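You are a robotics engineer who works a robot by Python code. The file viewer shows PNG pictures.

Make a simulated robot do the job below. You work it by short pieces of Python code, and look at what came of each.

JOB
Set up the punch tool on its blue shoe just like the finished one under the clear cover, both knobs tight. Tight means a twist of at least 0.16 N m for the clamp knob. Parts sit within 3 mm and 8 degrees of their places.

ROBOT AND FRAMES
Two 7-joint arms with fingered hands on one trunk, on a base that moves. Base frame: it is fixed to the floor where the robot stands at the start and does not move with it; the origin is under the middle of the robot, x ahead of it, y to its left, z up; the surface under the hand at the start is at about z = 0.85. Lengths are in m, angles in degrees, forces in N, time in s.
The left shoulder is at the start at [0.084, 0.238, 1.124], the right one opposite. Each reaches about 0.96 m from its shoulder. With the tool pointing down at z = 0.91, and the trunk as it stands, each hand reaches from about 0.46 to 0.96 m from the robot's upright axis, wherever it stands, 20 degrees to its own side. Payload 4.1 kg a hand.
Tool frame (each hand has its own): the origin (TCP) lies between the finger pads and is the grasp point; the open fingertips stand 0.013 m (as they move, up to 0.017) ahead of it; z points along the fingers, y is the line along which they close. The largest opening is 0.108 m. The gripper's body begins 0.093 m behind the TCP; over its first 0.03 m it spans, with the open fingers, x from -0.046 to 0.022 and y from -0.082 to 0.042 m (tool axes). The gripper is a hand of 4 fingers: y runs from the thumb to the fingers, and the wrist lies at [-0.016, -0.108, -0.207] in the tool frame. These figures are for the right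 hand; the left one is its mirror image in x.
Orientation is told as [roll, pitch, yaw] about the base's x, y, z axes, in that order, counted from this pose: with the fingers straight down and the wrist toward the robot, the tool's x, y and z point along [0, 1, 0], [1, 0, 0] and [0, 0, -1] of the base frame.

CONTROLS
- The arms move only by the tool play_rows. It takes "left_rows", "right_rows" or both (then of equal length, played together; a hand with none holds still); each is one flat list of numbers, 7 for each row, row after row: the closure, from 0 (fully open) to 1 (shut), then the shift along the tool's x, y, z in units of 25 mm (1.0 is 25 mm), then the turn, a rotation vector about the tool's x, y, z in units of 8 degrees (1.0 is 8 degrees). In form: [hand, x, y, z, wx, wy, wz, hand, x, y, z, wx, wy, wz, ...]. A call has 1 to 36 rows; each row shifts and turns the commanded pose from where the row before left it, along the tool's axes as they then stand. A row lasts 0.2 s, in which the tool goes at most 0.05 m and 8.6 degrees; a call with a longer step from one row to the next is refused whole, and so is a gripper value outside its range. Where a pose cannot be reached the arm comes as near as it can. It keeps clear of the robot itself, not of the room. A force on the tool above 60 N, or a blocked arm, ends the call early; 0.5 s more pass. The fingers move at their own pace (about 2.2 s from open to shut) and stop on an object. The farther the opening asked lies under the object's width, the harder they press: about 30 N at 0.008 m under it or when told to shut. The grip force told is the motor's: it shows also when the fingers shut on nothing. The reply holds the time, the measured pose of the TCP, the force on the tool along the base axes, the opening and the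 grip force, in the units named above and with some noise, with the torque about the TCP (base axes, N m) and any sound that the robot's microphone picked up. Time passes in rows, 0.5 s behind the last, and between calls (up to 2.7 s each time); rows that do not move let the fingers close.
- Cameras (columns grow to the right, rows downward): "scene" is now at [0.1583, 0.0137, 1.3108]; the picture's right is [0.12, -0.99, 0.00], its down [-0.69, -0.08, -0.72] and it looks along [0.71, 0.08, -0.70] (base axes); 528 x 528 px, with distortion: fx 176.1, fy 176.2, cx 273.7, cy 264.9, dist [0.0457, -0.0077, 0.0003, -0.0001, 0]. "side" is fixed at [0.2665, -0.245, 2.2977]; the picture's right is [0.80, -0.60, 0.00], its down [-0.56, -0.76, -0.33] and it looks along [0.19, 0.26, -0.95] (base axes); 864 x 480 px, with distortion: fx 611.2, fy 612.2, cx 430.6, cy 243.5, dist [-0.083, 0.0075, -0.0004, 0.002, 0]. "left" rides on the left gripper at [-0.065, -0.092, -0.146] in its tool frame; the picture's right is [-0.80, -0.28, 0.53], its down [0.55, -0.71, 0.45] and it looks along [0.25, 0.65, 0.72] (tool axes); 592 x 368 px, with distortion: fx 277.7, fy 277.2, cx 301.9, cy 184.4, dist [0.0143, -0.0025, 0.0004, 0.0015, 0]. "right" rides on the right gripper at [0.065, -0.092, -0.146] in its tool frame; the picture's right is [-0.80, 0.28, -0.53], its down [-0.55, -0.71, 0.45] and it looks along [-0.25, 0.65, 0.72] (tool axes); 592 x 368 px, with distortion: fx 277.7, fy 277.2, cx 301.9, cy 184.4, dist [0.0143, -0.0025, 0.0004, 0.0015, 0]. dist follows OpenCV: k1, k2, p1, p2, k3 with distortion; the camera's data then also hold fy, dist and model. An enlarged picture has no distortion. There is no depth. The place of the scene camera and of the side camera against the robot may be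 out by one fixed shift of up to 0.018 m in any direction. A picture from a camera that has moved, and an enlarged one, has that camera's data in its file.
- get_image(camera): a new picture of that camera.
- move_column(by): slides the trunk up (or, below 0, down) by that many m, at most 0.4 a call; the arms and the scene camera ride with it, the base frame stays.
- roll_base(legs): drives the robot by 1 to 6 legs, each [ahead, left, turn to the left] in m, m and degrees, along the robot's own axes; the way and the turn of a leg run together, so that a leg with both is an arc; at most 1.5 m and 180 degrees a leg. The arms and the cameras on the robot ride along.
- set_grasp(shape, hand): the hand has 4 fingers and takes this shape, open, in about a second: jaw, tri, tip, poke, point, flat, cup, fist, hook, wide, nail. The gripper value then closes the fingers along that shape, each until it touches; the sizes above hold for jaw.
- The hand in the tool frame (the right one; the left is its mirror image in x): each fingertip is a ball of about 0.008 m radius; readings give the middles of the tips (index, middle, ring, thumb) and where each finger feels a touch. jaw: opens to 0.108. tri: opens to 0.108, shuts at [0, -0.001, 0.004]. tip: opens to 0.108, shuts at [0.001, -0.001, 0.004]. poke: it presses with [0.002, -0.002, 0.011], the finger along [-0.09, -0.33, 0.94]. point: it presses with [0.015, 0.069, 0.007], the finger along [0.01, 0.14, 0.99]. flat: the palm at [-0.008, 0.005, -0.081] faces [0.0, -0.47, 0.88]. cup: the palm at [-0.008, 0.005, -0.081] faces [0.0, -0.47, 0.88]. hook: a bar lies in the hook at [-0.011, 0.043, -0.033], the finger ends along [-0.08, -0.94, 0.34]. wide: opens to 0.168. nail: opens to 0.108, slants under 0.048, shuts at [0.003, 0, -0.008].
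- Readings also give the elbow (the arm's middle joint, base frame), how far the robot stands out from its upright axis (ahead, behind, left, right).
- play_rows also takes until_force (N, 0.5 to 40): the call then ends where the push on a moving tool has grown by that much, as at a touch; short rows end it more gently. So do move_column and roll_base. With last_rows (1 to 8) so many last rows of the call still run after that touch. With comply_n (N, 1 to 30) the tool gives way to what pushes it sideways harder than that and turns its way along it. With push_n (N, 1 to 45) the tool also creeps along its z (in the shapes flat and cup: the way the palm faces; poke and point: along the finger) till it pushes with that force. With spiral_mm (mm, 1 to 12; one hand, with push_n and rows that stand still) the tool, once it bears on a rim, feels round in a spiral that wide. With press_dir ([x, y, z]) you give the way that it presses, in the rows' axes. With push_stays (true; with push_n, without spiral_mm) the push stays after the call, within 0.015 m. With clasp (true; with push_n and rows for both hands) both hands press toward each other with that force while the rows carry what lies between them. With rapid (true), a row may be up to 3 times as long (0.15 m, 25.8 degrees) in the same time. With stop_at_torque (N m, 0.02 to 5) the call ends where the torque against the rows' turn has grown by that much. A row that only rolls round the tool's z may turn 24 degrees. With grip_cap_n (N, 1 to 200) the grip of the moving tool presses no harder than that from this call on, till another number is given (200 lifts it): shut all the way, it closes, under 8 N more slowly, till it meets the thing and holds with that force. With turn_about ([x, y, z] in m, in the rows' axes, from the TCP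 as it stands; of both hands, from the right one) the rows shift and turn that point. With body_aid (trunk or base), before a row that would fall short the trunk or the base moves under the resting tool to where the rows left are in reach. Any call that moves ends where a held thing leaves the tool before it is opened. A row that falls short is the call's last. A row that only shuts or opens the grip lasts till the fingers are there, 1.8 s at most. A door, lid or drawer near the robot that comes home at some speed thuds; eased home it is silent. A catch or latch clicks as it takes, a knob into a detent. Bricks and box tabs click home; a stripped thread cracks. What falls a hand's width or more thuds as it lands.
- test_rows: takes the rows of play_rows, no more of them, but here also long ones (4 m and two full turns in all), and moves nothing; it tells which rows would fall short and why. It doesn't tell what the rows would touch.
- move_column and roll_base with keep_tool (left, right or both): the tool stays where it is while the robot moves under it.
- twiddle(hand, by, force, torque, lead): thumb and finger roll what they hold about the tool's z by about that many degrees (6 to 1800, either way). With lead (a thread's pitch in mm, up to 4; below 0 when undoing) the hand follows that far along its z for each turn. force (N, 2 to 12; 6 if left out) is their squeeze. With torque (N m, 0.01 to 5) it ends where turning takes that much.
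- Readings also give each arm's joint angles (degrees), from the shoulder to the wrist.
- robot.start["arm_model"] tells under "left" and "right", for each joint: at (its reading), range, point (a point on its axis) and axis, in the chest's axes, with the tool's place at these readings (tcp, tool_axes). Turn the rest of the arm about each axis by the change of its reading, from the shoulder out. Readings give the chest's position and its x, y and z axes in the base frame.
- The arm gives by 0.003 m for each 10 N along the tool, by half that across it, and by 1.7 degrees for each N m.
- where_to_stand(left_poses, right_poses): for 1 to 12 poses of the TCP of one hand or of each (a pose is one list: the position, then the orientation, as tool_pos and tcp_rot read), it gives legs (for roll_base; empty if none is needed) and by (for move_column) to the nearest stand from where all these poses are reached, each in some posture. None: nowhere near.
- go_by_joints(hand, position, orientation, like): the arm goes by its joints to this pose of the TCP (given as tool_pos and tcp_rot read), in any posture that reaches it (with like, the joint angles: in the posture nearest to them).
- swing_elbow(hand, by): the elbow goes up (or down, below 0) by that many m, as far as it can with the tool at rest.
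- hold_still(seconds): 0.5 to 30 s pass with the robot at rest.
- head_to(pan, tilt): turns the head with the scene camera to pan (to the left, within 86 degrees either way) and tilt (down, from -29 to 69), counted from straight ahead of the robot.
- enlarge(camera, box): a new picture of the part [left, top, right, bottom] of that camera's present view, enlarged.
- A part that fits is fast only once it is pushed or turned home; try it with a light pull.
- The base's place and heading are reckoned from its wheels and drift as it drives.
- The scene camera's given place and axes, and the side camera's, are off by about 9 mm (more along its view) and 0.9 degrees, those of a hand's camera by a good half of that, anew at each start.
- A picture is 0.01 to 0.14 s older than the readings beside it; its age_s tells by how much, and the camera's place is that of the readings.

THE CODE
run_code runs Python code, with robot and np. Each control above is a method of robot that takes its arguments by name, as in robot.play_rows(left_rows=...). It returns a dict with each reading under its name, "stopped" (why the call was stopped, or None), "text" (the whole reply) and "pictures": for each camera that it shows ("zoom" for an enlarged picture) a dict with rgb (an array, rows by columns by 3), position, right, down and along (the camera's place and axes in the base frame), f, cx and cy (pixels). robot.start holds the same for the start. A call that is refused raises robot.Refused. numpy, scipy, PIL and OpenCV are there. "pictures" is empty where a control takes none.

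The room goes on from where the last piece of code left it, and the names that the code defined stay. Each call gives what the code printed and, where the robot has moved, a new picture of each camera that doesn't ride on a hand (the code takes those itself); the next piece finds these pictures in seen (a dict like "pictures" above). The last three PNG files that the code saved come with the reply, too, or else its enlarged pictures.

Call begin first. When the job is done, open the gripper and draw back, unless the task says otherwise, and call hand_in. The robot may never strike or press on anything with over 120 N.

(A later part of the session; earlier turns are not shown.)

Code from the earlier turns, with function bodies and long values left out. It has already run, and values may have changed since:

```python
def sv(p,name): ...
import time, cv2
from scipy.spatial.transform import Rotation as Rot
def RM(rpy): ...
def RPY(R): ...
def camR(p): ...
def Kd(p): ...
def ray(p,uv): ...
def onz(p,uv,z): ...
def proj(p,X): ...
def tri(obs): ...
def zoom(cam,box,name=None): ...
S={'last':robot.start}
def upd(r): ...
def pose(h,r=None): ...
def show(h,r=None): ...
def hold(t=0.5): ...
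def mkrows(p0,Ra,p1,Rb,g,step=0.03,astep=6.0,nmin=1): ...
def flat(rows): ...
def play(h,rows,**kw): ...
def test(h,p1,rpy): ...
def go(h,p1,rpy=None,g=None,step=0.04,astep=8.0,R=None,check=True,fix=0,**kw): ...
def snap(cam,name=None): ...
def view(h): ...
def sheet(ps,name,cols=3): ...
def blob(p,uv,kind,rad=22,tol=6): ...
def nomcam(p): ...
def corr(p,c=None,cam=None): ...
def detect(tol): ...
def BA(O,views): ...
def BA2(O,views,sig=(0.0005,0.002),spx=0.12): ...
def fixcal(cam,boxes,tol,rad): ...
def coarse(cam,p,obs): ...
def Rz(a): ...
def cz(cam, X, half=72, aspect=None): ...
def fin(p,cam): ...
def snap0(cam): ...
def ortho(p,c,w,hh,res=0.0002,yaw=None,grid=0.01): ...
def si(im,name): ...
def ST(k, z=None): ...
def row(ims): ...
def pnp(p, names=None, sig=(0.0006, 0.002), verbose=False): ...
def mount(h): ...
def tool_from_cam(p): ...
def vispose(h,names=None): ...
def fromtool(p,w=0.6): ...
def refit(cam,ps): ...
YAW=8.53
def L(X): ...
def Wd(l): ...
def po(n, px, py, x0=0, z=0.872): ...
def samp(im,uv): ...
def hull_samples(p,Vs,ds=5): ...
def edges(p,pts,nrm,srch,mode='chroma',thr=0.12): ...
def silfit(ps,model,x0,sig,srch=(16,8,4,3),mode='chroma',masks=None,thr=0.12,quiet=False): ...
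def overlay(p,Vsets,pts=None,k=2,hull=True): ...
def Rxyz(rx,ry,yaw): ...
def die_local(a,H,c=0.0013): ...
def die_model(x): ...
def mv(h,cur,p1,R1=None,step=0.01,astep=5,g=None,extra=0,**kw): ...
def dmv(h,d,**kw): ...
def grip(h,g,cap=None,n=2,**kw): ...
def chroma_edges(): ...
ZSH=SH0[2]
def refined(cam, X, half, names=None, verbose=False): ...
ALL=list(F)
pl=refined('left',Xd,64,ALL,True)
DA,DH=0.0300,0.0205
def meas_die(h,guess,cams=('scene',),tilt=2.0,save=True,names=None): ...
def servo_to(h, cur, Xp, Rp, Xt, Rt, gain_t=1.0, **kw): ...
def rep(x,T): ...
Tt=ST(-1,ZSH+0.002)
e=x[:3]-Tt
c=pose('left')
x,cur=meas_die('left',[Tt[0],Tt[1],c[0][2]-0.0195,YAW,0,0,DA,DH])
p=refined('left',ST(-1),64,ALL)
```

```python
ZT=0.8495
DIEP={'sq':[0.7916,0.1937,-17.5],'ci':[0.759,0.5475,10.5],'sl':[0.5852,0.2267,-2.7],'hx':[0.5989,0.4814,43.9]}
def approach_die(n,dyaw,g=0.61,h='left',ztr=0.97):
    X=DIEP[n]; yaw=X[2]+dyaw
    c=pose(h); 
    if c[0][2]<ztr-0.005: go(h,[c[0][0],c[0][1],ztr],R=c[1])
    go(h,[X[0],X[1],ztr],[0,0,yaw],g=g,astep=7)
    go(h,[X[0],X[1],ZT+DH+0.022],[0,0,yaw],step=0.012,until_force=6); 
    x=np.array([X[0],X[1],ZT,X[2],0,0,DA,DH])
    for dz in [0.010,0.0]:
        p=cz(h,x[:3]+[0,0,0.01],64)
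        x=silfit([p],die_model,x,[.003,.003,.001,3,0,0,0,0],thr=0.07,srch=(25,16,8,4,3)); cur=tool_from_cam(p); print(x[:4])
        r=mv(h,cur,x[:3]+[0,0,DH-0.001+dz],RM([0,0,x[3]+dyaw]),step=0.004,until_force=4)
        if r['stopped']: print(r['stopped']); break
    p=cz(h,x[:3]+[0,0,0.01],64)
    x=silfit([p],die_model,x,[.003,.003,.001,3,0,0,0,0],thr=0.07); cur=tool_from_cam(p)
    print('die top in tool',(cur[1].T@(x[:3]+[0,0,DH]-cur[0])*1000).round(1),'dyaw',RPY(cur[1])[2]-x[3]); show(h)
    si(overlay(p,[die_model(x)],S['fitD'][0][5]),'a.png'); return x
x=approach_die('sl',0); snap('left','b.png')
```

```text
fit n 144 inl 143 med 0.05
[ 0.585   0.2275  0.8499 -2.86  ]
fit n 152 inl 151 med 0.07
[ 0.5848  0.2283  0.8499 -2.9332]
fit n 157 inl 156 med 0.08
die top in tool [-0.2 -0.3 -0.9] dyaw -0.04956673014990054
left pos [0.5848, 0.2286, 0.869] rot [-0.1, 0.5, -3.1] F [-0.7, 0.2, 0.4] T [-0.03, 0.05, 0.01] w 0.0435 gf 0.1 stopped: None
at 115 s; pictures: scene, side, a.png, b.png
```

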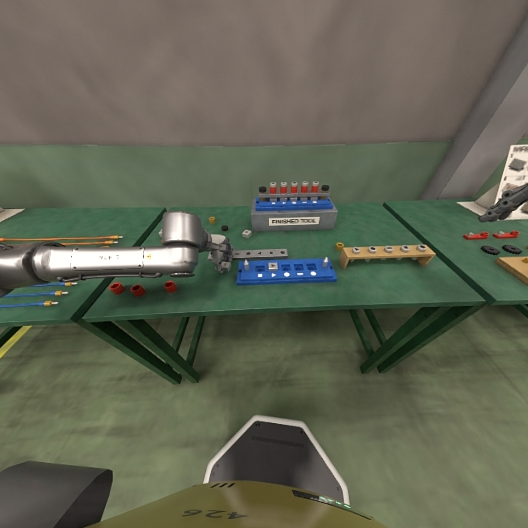

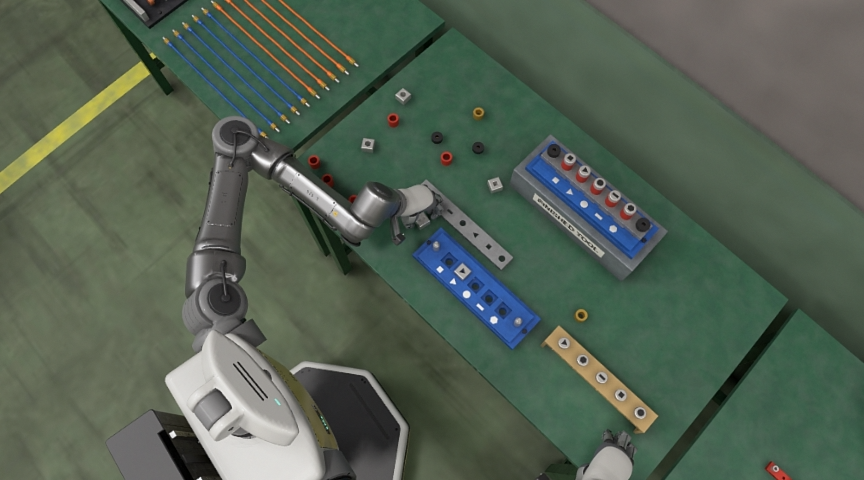

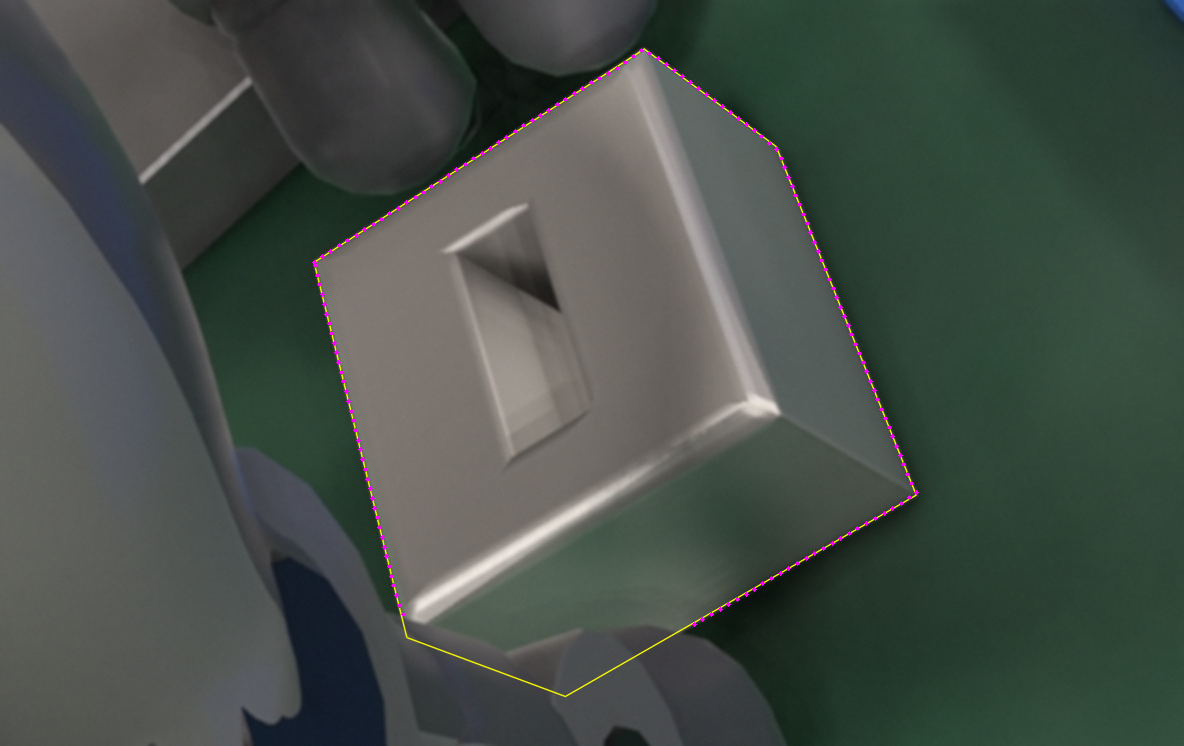

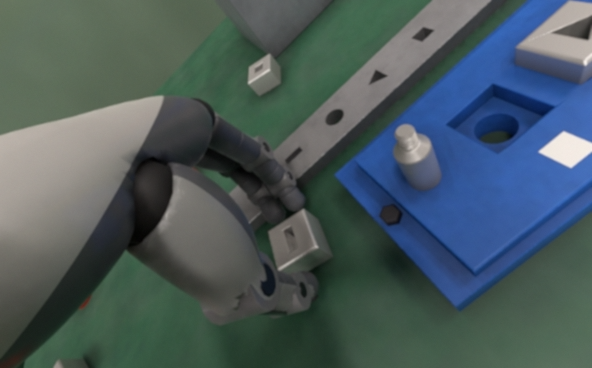

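```python
def lift_check(h,cap=15,up=0.03):
    grip(h,1.0,cap=cap); print(S['last'].get(h+'_touch')); show(h)
    dmv(h,[0,0,up],step=0.008); hold(1); print('mean F',S['last'][h+'_mean force'],'w',S['last'][h+'_gripper_width'])
def carry_die(k,relyaw,h='left',cams=('scene',)):
    c=pose(h); go(h,[c[0][0],c[0][1],0.97],R=c[1])
    T=ST(k); go(h,[T[0],T[1],0.97],[0,0,YAW+relyaw],astep=6)
    go(h,[T[0],T[1],ZSH+0.0195+0.014],[0,0,YAW+relyaw],step=0.015); hold()
    c=pose(h); x,cur=meas_die(h,[c[0][0],c[0][1],c[0][2]-0.0195,YAW,0,0,DA,DH],cams,save=False); rep(x,T)
    Tt=ST(k,ZSH+0.003)
    servo_to(h,cur,x[:3],Rxyz(x[4],x[5],x[3]),Tt,Rz(YAW),gain_t=0.6,step=0.004,extra=1)
    x,cur=meas_die(h,[*Tt,YAW,0,0,DA,DH],cams); rep(x,Tt); show(h)
    return x,cur
lift_check('left'); x,cur=carry_die(1,-90.5)
```

```text
[[-0.0096, 0.014, 0.0036], [0.0089, 0.0139, 0.0042], None, [0.0013, -0.0156, 0.003]]
left pos [0.5848, 0.2289, 0.869] rot [-0.2, 0.5, -3.0] F [-0.5, 0.2, 0.1] T [-0.02, -0.03, 0.03] w 0.0268 gf 14.6 stopped: None
mean F [-0.04, -0.04, -1.06] w 0.0255
fit n 140 inl 135 med 0.19
err mm [-1.35  0.57 13.86] yaw -1.55 tilt [ 0.78 -1.65]
fit n 141 inl 132 med 0.15
err mm [ 0.38 -0.01  0.05] yaw -0.08 tilt [-0.11 -0.65]
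left pos [0.5945, -0.031, 0.8969] rot [-1.0, -0.5, -80.5] F [0.1, -0.3, -0.9] T [0.0, -0.01, -0.02] w 0.0254 gf 15.0 stopped: None
at 127 s; pictures: scene, side, a.png, b.png
```

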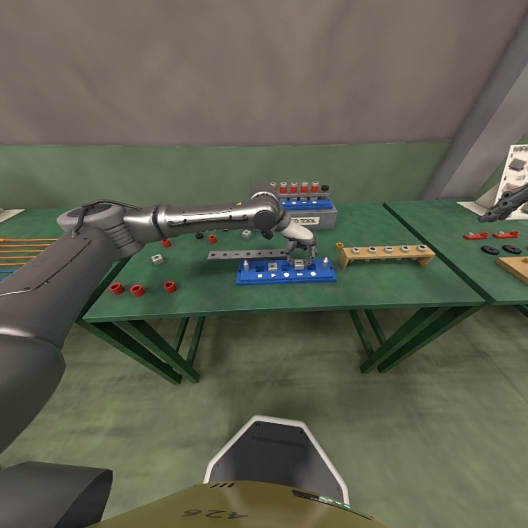

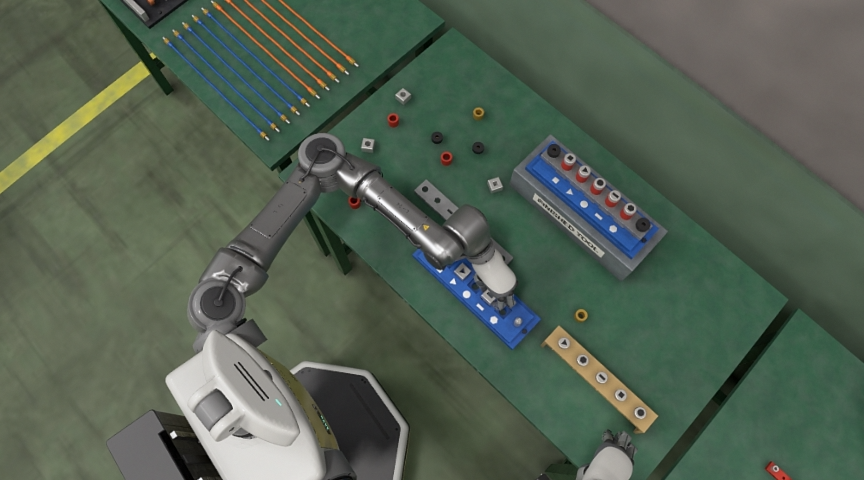

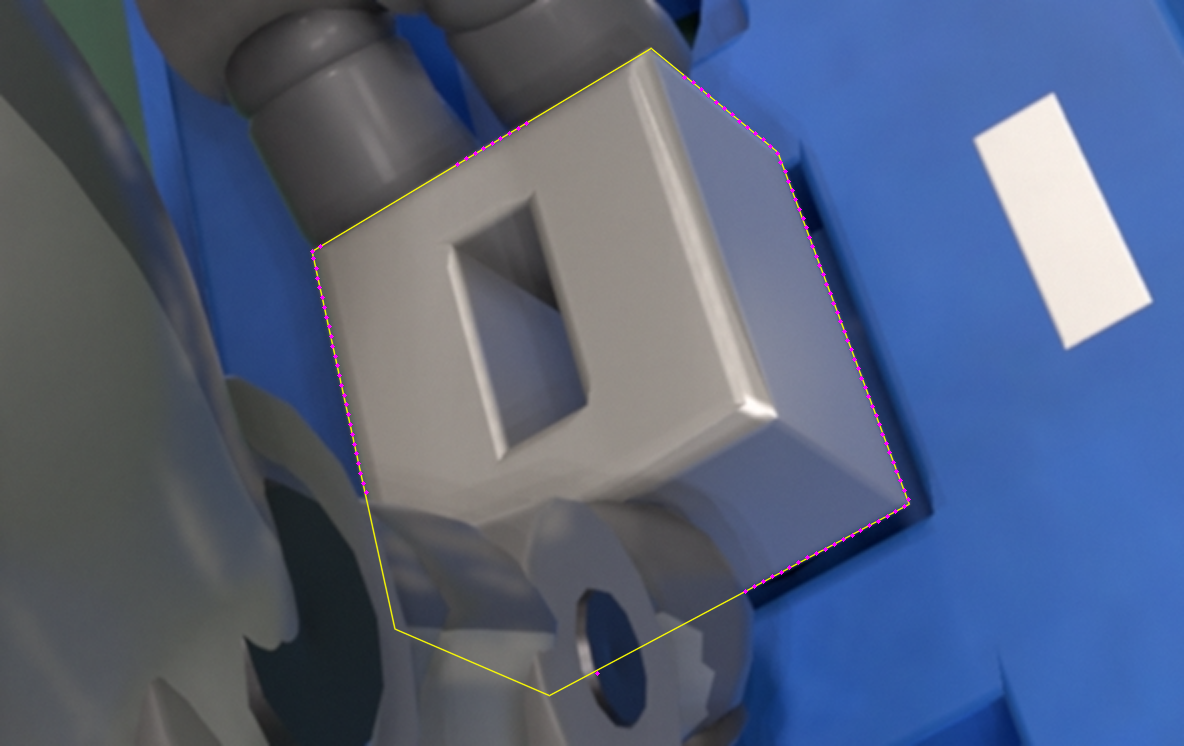

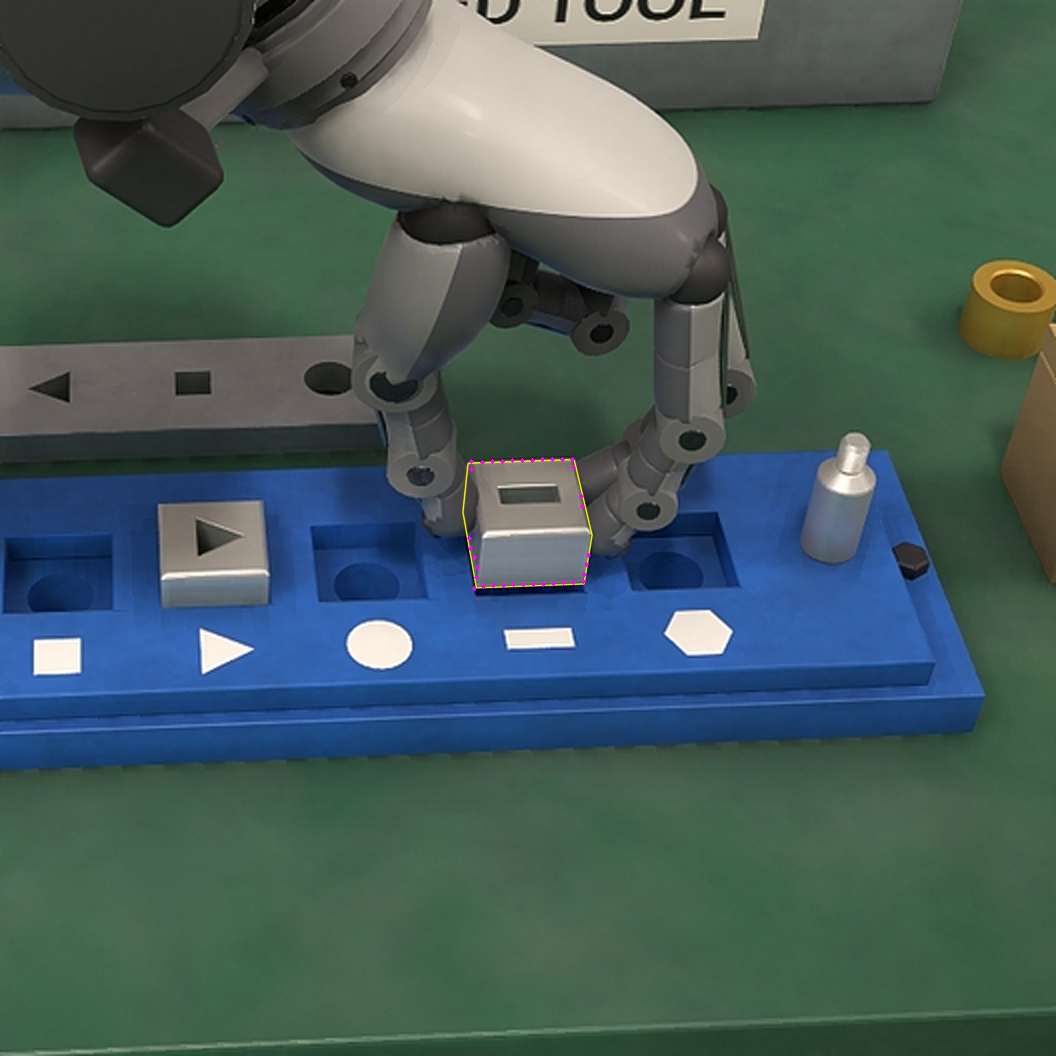

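```python
def insert_die(k,x,h='left'):
    Tt=ST(k); e=x[:3]-Tt; z0=pose(h)[0][2]
    r=dmv(h,[-e[0]*0.7,-e[1]*0.7,-0.001],step=0.002)
    r=dmv(h,[0,0,-(e[2]+0.0105)],step=0.001,until_force=3.5); show(h)
    depth=z0-pose(h)[0][2]-e[2]; print('depth mm',depth*1000)
    return depth
def release_die(k,h='left'):
    grip(h,0.61,n=3); dmv(h,[0,0,0.05],step=0.015)
    p=refined(h,ST(k),64,ALL); si(overlay(p,[die_model([*ST(k,ZSH),YAW,0,0,DA,0.011])]),'a.png')
d=insert_die(1,x)
if d>0.004: release_die(1)
```

```text
left pos [0.5941, -0.031, 0.8945] rot [-1.1, -0.5, -80.6] F [0.5, -0.3, -0.8] T [-0.03, 0.0, 0.01] w 0.0256 gf 15.1 stopped: stopped in row 5 (left hand): the force on the tool changed by as much as was asked; the commanded pose now lies on the row's line, as far along as the tool got
depth mm -0.6522182386796693
at 129 s; pictures: scene, side
```

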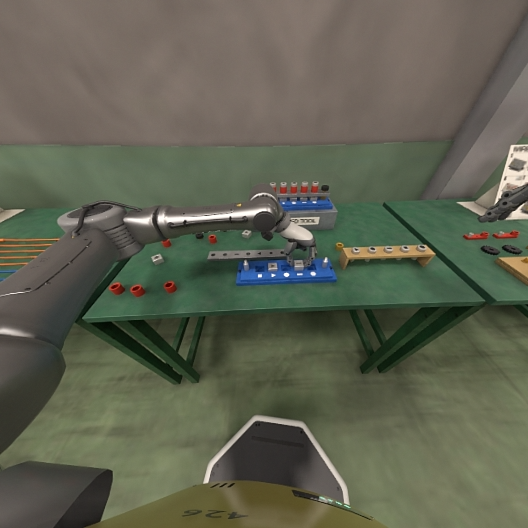

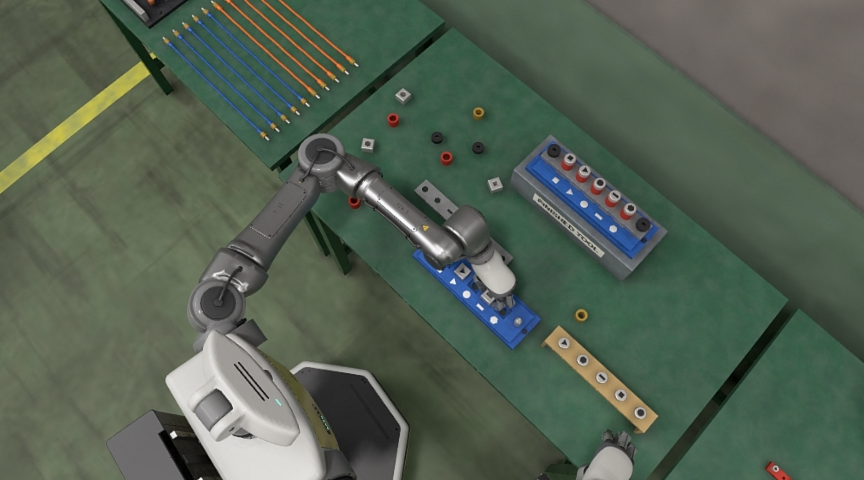

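```python
x,cur=meas_die('left',[*ST(1,ZSH+0.0005),YAW,0,0,DA,DH]); rep(x,ST(1)); show('left')
```

```text
fit n 140 inl 131 med 0.18
err mm [-0.04 -0.01 -0.37] yaw -0.25 tilt [-0.44 -0.09]
left pos [0.5941, -0.031, 0.8945] rot [-1.1, -0.5, -80.6] F [0.5, -0.3, -0.8] T [-0.03, 0.0, 0.01] w 0.0256 gf 15.1 stopped: stopped in row 5 (left hand): the force on the tool changed by as much as was asked; the commanded pose now lies on the row's line, as far along as the tool got
at 129 s; pictures: a.png, b.png
```

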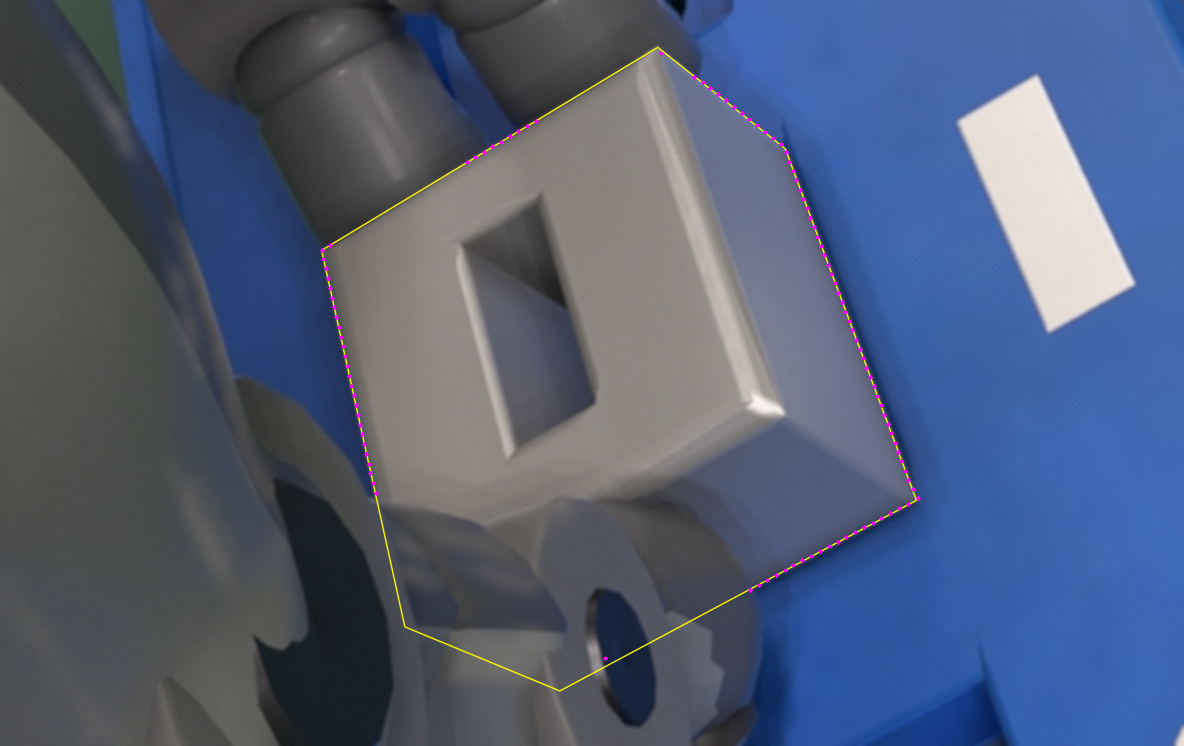

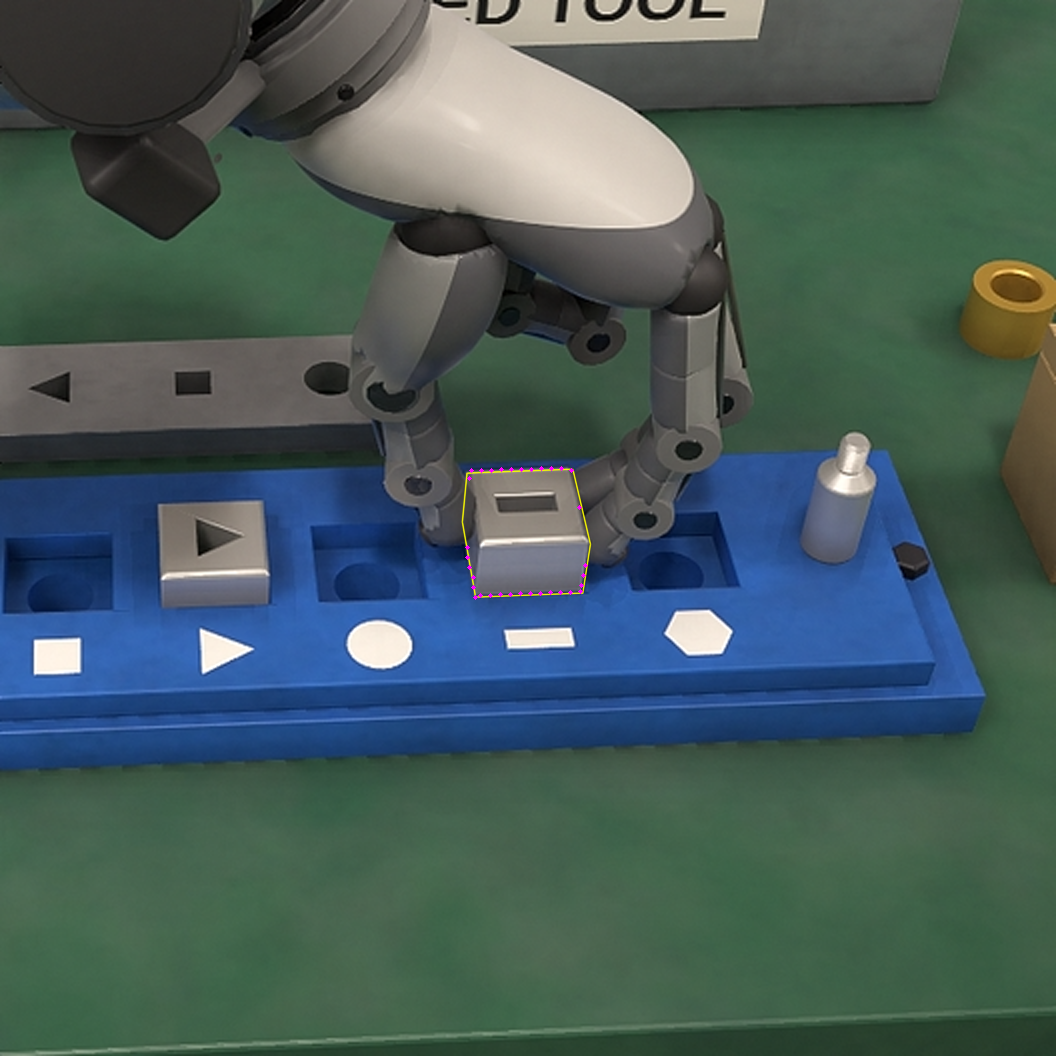

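```python
z0=pose('left')[0][2]
r=dmv('left',[0,0,-0.010],step=0.001,until_force=4); show('left'); d=z0-pose('left')[0][2]; print(d)
if d>0.004: release_die(1)
```

```text
left pos [0.5942, -0.0312, 0.8941] rot [-1.0, -0.5, -80.6] F [0.6, -0.5, 0.6] T [0.05, -0.02, -0.01] w 0.0256 gf 15.0 stopped: stopped in row 3 (left hand): the force on the tool changed by as much as was asked; the commanded pose now lies on the row's line, as far along as the tool got
0.00039999999999995595
at 130 s; pictures: scene, side
```

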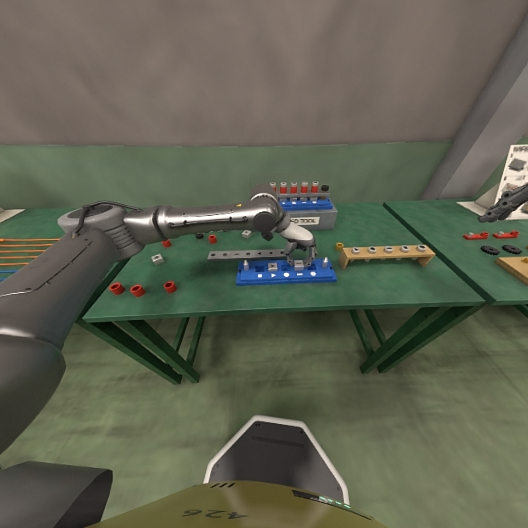

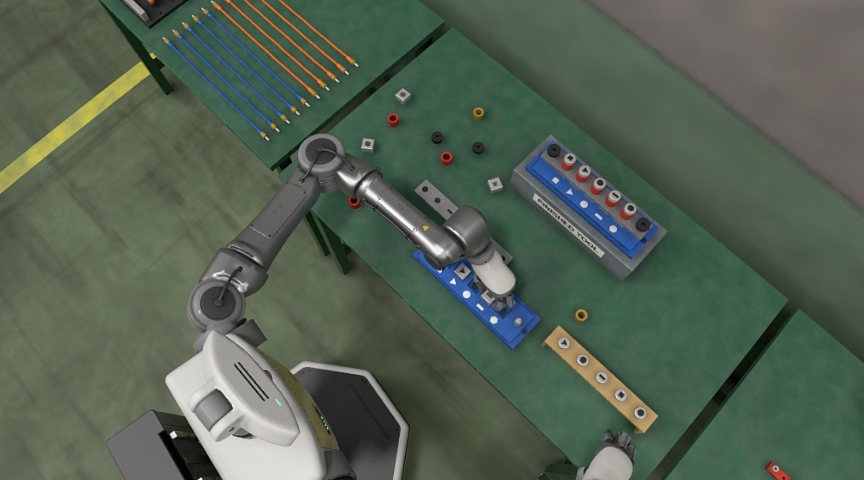

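```python
def Lv(a,b,c=0): return Rz(YAW)@np.array([a,b,c],float)
z0=pose('left')[0][2]
dmv('left',Lv(0,-0.0005,0.0008),step=0.001)
x,cur=meas_die('left',[*ST(1,ZSH+0.0008),YAW,0,0,DA,DH],save=False); rep(x,ST(1))
r=dmv('left',[0,0,-0.010],step=0.001,until_force=4); show('left'); d=z0-pose('left')[0][2]; print(d)
if d>0.004: release_die(1)
else:
    x,cur=meas_die('left',[*ST(1,ZSH),YAW,0,0,DA,DH]); rep(x,ST(1))
```

```text
fit n 140 inl 131 med 0.18
err mm [ 0.07 -0.19 -0.33] yaw -0.33 tilt [-0.58 -0.73]
left pos [0.594, -0.0303, 0.8898] rot [-1.0, -0.4, -80.6] F [-0.2, -0.8, 0.7] T [0.04, 0.0, -0.01] w 0.0256 gf 14.4 stopped: stopped in row 10 (left hand): the force on the tool changed by as much as was asked; the commanded pose now lies on the row's line, as far along as the tool got
0.0042999999999999705
at 136 s; pictures: scene, side, a.png
```

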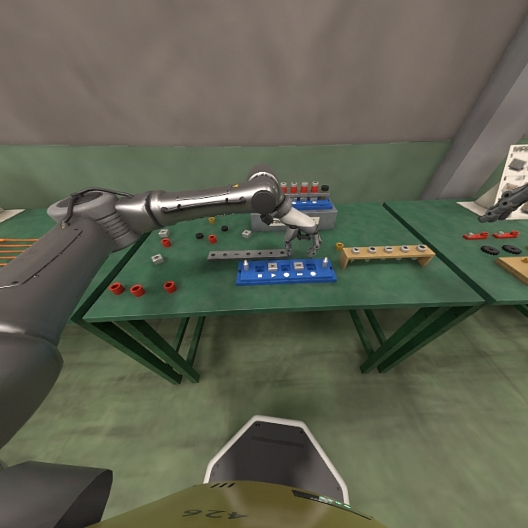

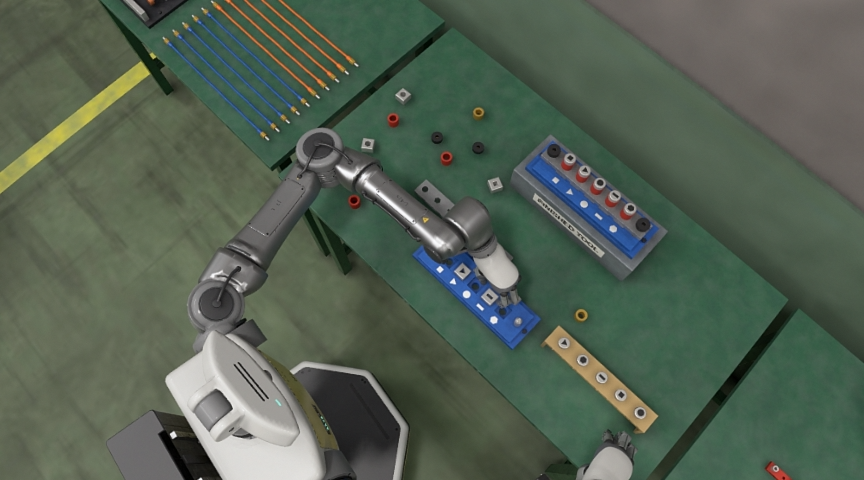

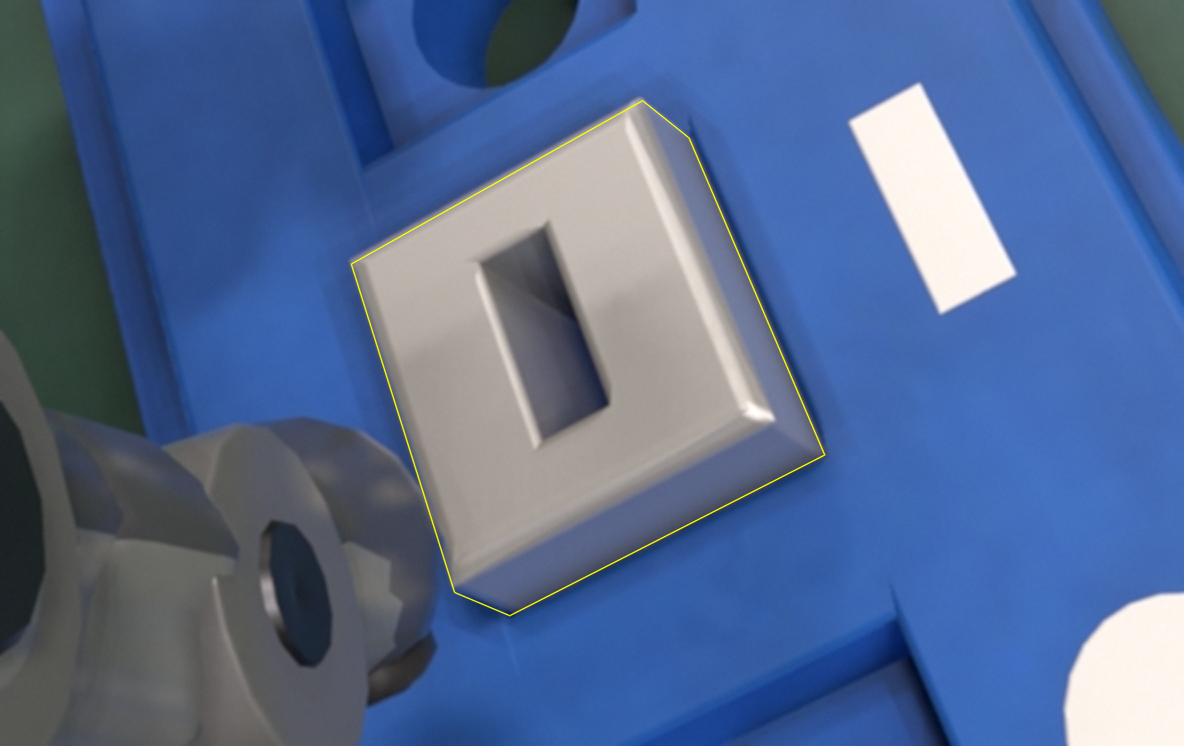

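```python
x=approach_die('hx',-90); snap('left','b.png')
for p,y in [([0.58,-0.25,1.02],60),([0.56,-0.25,1.02],45),([0.56,-0.22,1.02],35)]: print(test('right',p,[0,0,y]))
```

```text
fit n 151 inl 148 med 0.14
[ 0.5988  0.482   0.85   43.5711]
fit n 152 inl 152 med 0.15
[ 0.5981  0.4825  0.8503 43.6985]
fit n 150 inl 150 med 0.12
die top in tool [-0.2  0.8 -0.7] dyaw -90.02657086516871
left pos [0.5976, 0.4834, 0.8702] rot [-0.1, -0.4, -46.3] F [0.2, 0.9, -0.1] T [0.0, 0.01, -0.01] w 0.0429 gf 0.1 stopped: None
right hand would fall short: row 2, 3, 4, 5, 6 (row 2: joint 7 at its end (1 is at the shoulder); short by 0.02 m and 5.0 degrees; another posture of the arm reaches the last pose; with body_aid the robot looks for a place from which the rows are in reach)
right fingertips at the last pose, as now bent (base frame): [[0.602, -0.194, 1.016], [0.619, -0.202, 1.016], [0.635, -0.211, 1.02], [0.555, -0.307, 1.018]]
right hand would fall short: row 3, 4, 5 (row 3: joint 7 at its end (1 is at the shoulder); short by 0.022 m and 4.0 degrees; another posture of the arm reaches the last pose; with body_aid the robot looks for a place from which the rows are in reach)
right fingertips at the last pose, as now bent (base frame): [[0.596, -0.201, 1.016], [0.611, -0.214, 1.016], [0.623, -0.227, 1.02], [0.522, -0.299, 1.018]]
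every row is in reach
right fingertips at the last pose, as now bent (base frame): [[0.604, -0.179, 1.016], [0.616, -0.194, 1.016], [0.627, -0.208, 1.02], [0.514, -0.262, 1.018]]
at 146 s; pictures: scene, side, a.png, b.png
```

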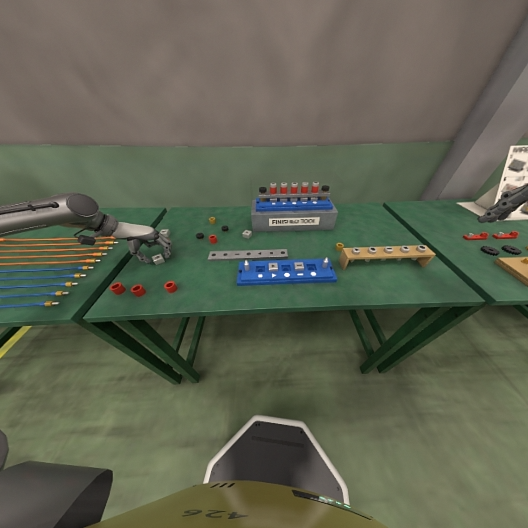

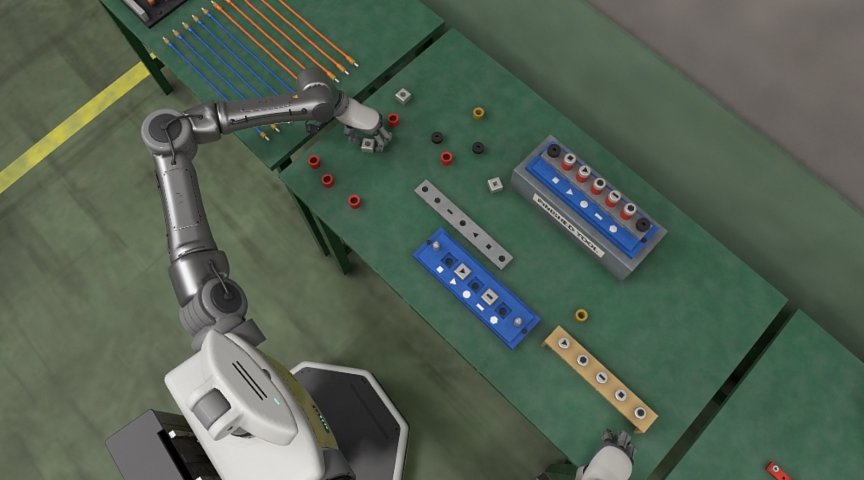

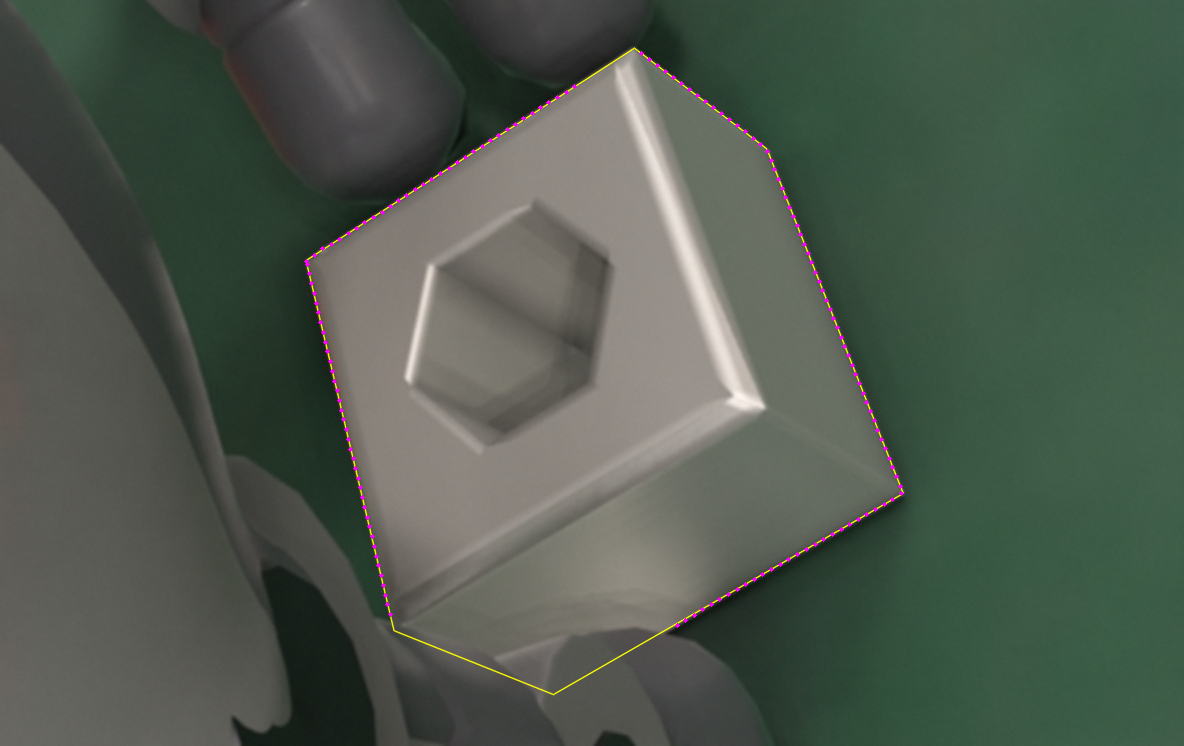

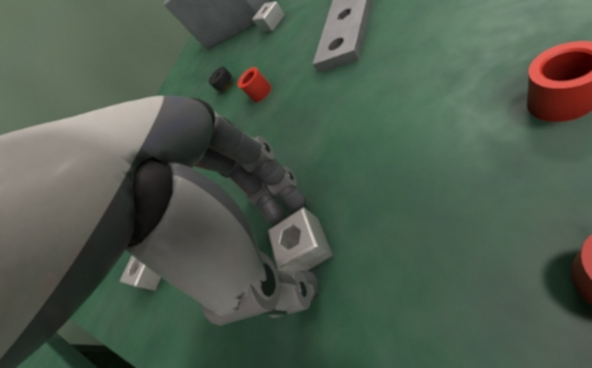

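```python
lift_check('left')
go('right',[0.50,-0.42,1.25],[0,0,0])
try:
    r=upd(robot.go_by_joints(hand='right',position=[0.54,-0.41,1.25],orientation=[0,0,0],like=[45,83,-2.5,120,81,-96,47])); show('right'); print(r['right_joint angles'],r['right_elbow'])
except robot.Refused as e: print(e)
for p,y in [([0.58,-0.25,1.02],60),([0.58,-0.25,1.02],100),([0.68,-0.33,0.95],100),([0.68,-0.33,0.95],10),([0.58,0.1,0.95],100)]: print(test('right',p,[0,0,y]))
show('left')
```

```text
[[-0.0088, 0.013, 0.0043], [0.009, 0.0145, 0.0037], None, [0.0005, -0.0158, 0.0029]]
left pos [0.5977, 0.4834, 0.8705] rot [-0.1, -0.5, -46.3] F [-0.3, -0.9, 0.7] T [-0.03, -0.01, 0.01] w 0.0253 gf 15.4 stopped: None
mean F [-0.23, -0.12, -1.25] w 0.0242
right pos [0.5409, -0.4094, 1.2507] rot [0.1, -0.1, -0.1] F [-0.5, -0.4, -0.3] T [0.06, -0.03, 0.01] w 0.1079 gf 0.1 stopped: None
[-3.3, 131.2, 28.3, 106.7, 116.6, -64.2, 33.7] [0.109, -0.5174, 1.3778]
every row is in reach
right fingertips at the last pose, as now bent (base frame): [[0.601, -0.193, 1.015], [0.618, -0.202, 1.015], [0.634, -0.211, 1.019], [0.554, -0.307, 1.017]]
every row is in reach
right fingertips at the last pose, as now bent (base frame): [[0.559, -0.192, 1.015], [0.577, -0.188, 1.015], [0.595, -0.185, 1.019], [0.596, -0.31, 1.017]]
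right hand would fall short: row 10, 11, 12 (row 10: joint 1, 2 at its end (1 is at the shoulder); short by 0.026 m and 8.0 degrees; another posture of the arm reaches the last pose; with body_aid the robot looks for a place from which the rows are in reach)
right fingertips at the last pose, as now bent (base frame): [[0.659, -0.272, 0.945], [0.678, -0.268, 0.945], [0.695, -0.265, 0.949], [0.696, -0.39, 0.947]]
every row is in reach
right fingertips at the last pose, as now bent (base frame): [[0.737, -0.311, 0.945], [0.741, -0.33, 0.945], [0.744, -0.348, 0.949], [0.62, -0.348, 0.947]]
right hand would fall short: row 8, 9, 10, 11, 12 (row 8: joint 1, 2 at its end (1 is at the shoulder); short by 0.04 m and 7.0 degrees; another posture of the arm reaches the last pose; with body_aid the robot looks for a place from which the rows are in reach)
right fingertips at the last pose, as now bent (base frame): [[0.558, 0.157, 0.944], [0.577, 0.162, 0.944], [0.595, 0.165, 0.948], [0.595, 0.04, 0.947]]
left pos [0.5975, 0.4821, 0.8993] rot [-0.4, -0.1, -46.4] F [0.2, -0.5, -1.3] T [-0.02, 0.02, -0.02] w 0.0238 gf 13.9 stopped: None
at 158 s; pictures: scene, side
```

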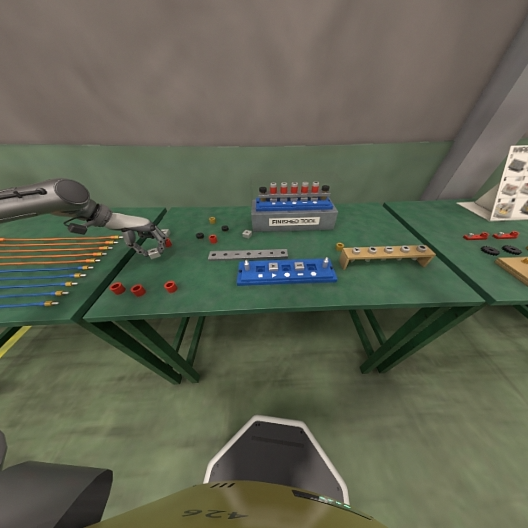

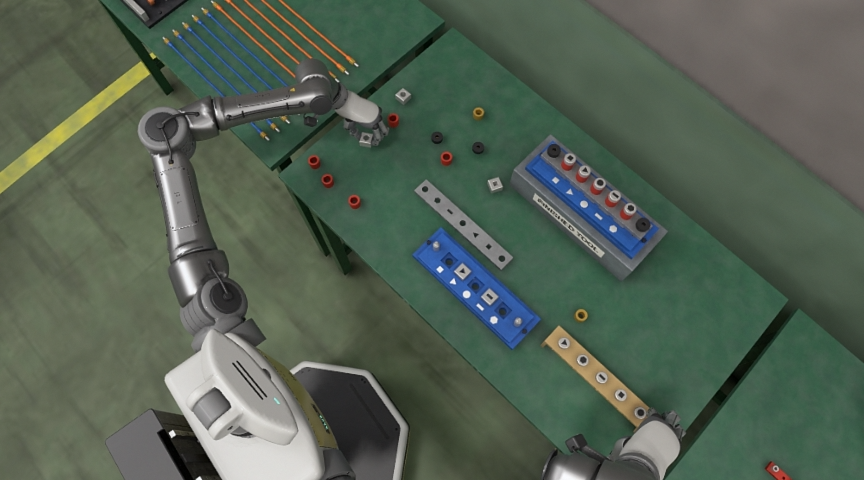

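```python
go('right',[0.56,-0.38,1.12],[0,0,20])
r=upd(robot.swing_elbow(hand='right',by=-0.15)); print(r['right_joint angles'],r['right_elbow'])
go('right',[0.62,-0.27,1.0],[0,0,70]); r=hold(); print(r['right_joint angles'],r['right_elbow'])
def carry_die(k,relyaw,h='left',cams=('scene',)):
    c=pose(h); go(h,[c[0][0],c[0][1],0.97],R=c[1])
    T=ST(k); go(h,[T[0],T[1],0.97],[0,0,YAW+relyaw],astep=6)
    go(h,[T[0],T[1],ZSH+0.0195+0.016],[0,0,YAW+relyaw],step=0.015); hold()
    c=pose(h); x,cur=meas_die(h,[c[0][0],c[0][1],c[0][2]-0.0195,YAW,0,0,DA,DH],cams,save=True); rep(x,T)
    return x,cur
x,cur=carry_die(2,-0.5,cams=('right','scene'))
```

```text
[-62.4, 118.8, 81.3, 115.2, 102.2, -58.8, 23.7] [0.1453, -0.5743, 1.2785]
[-66.6, 143.7, 68.0, 93.1, 145.6, -48.4, -49.1] [0.2854, -0.485, 1.3031]
fit n 110 inl 85 med 0.2
err mm [ 1.37  0.79 15.6 ] yaw -3.51 tilt [-0.33  0.28]
at 171 s; pictures: scene, side, a.png, b.png, c.png
```

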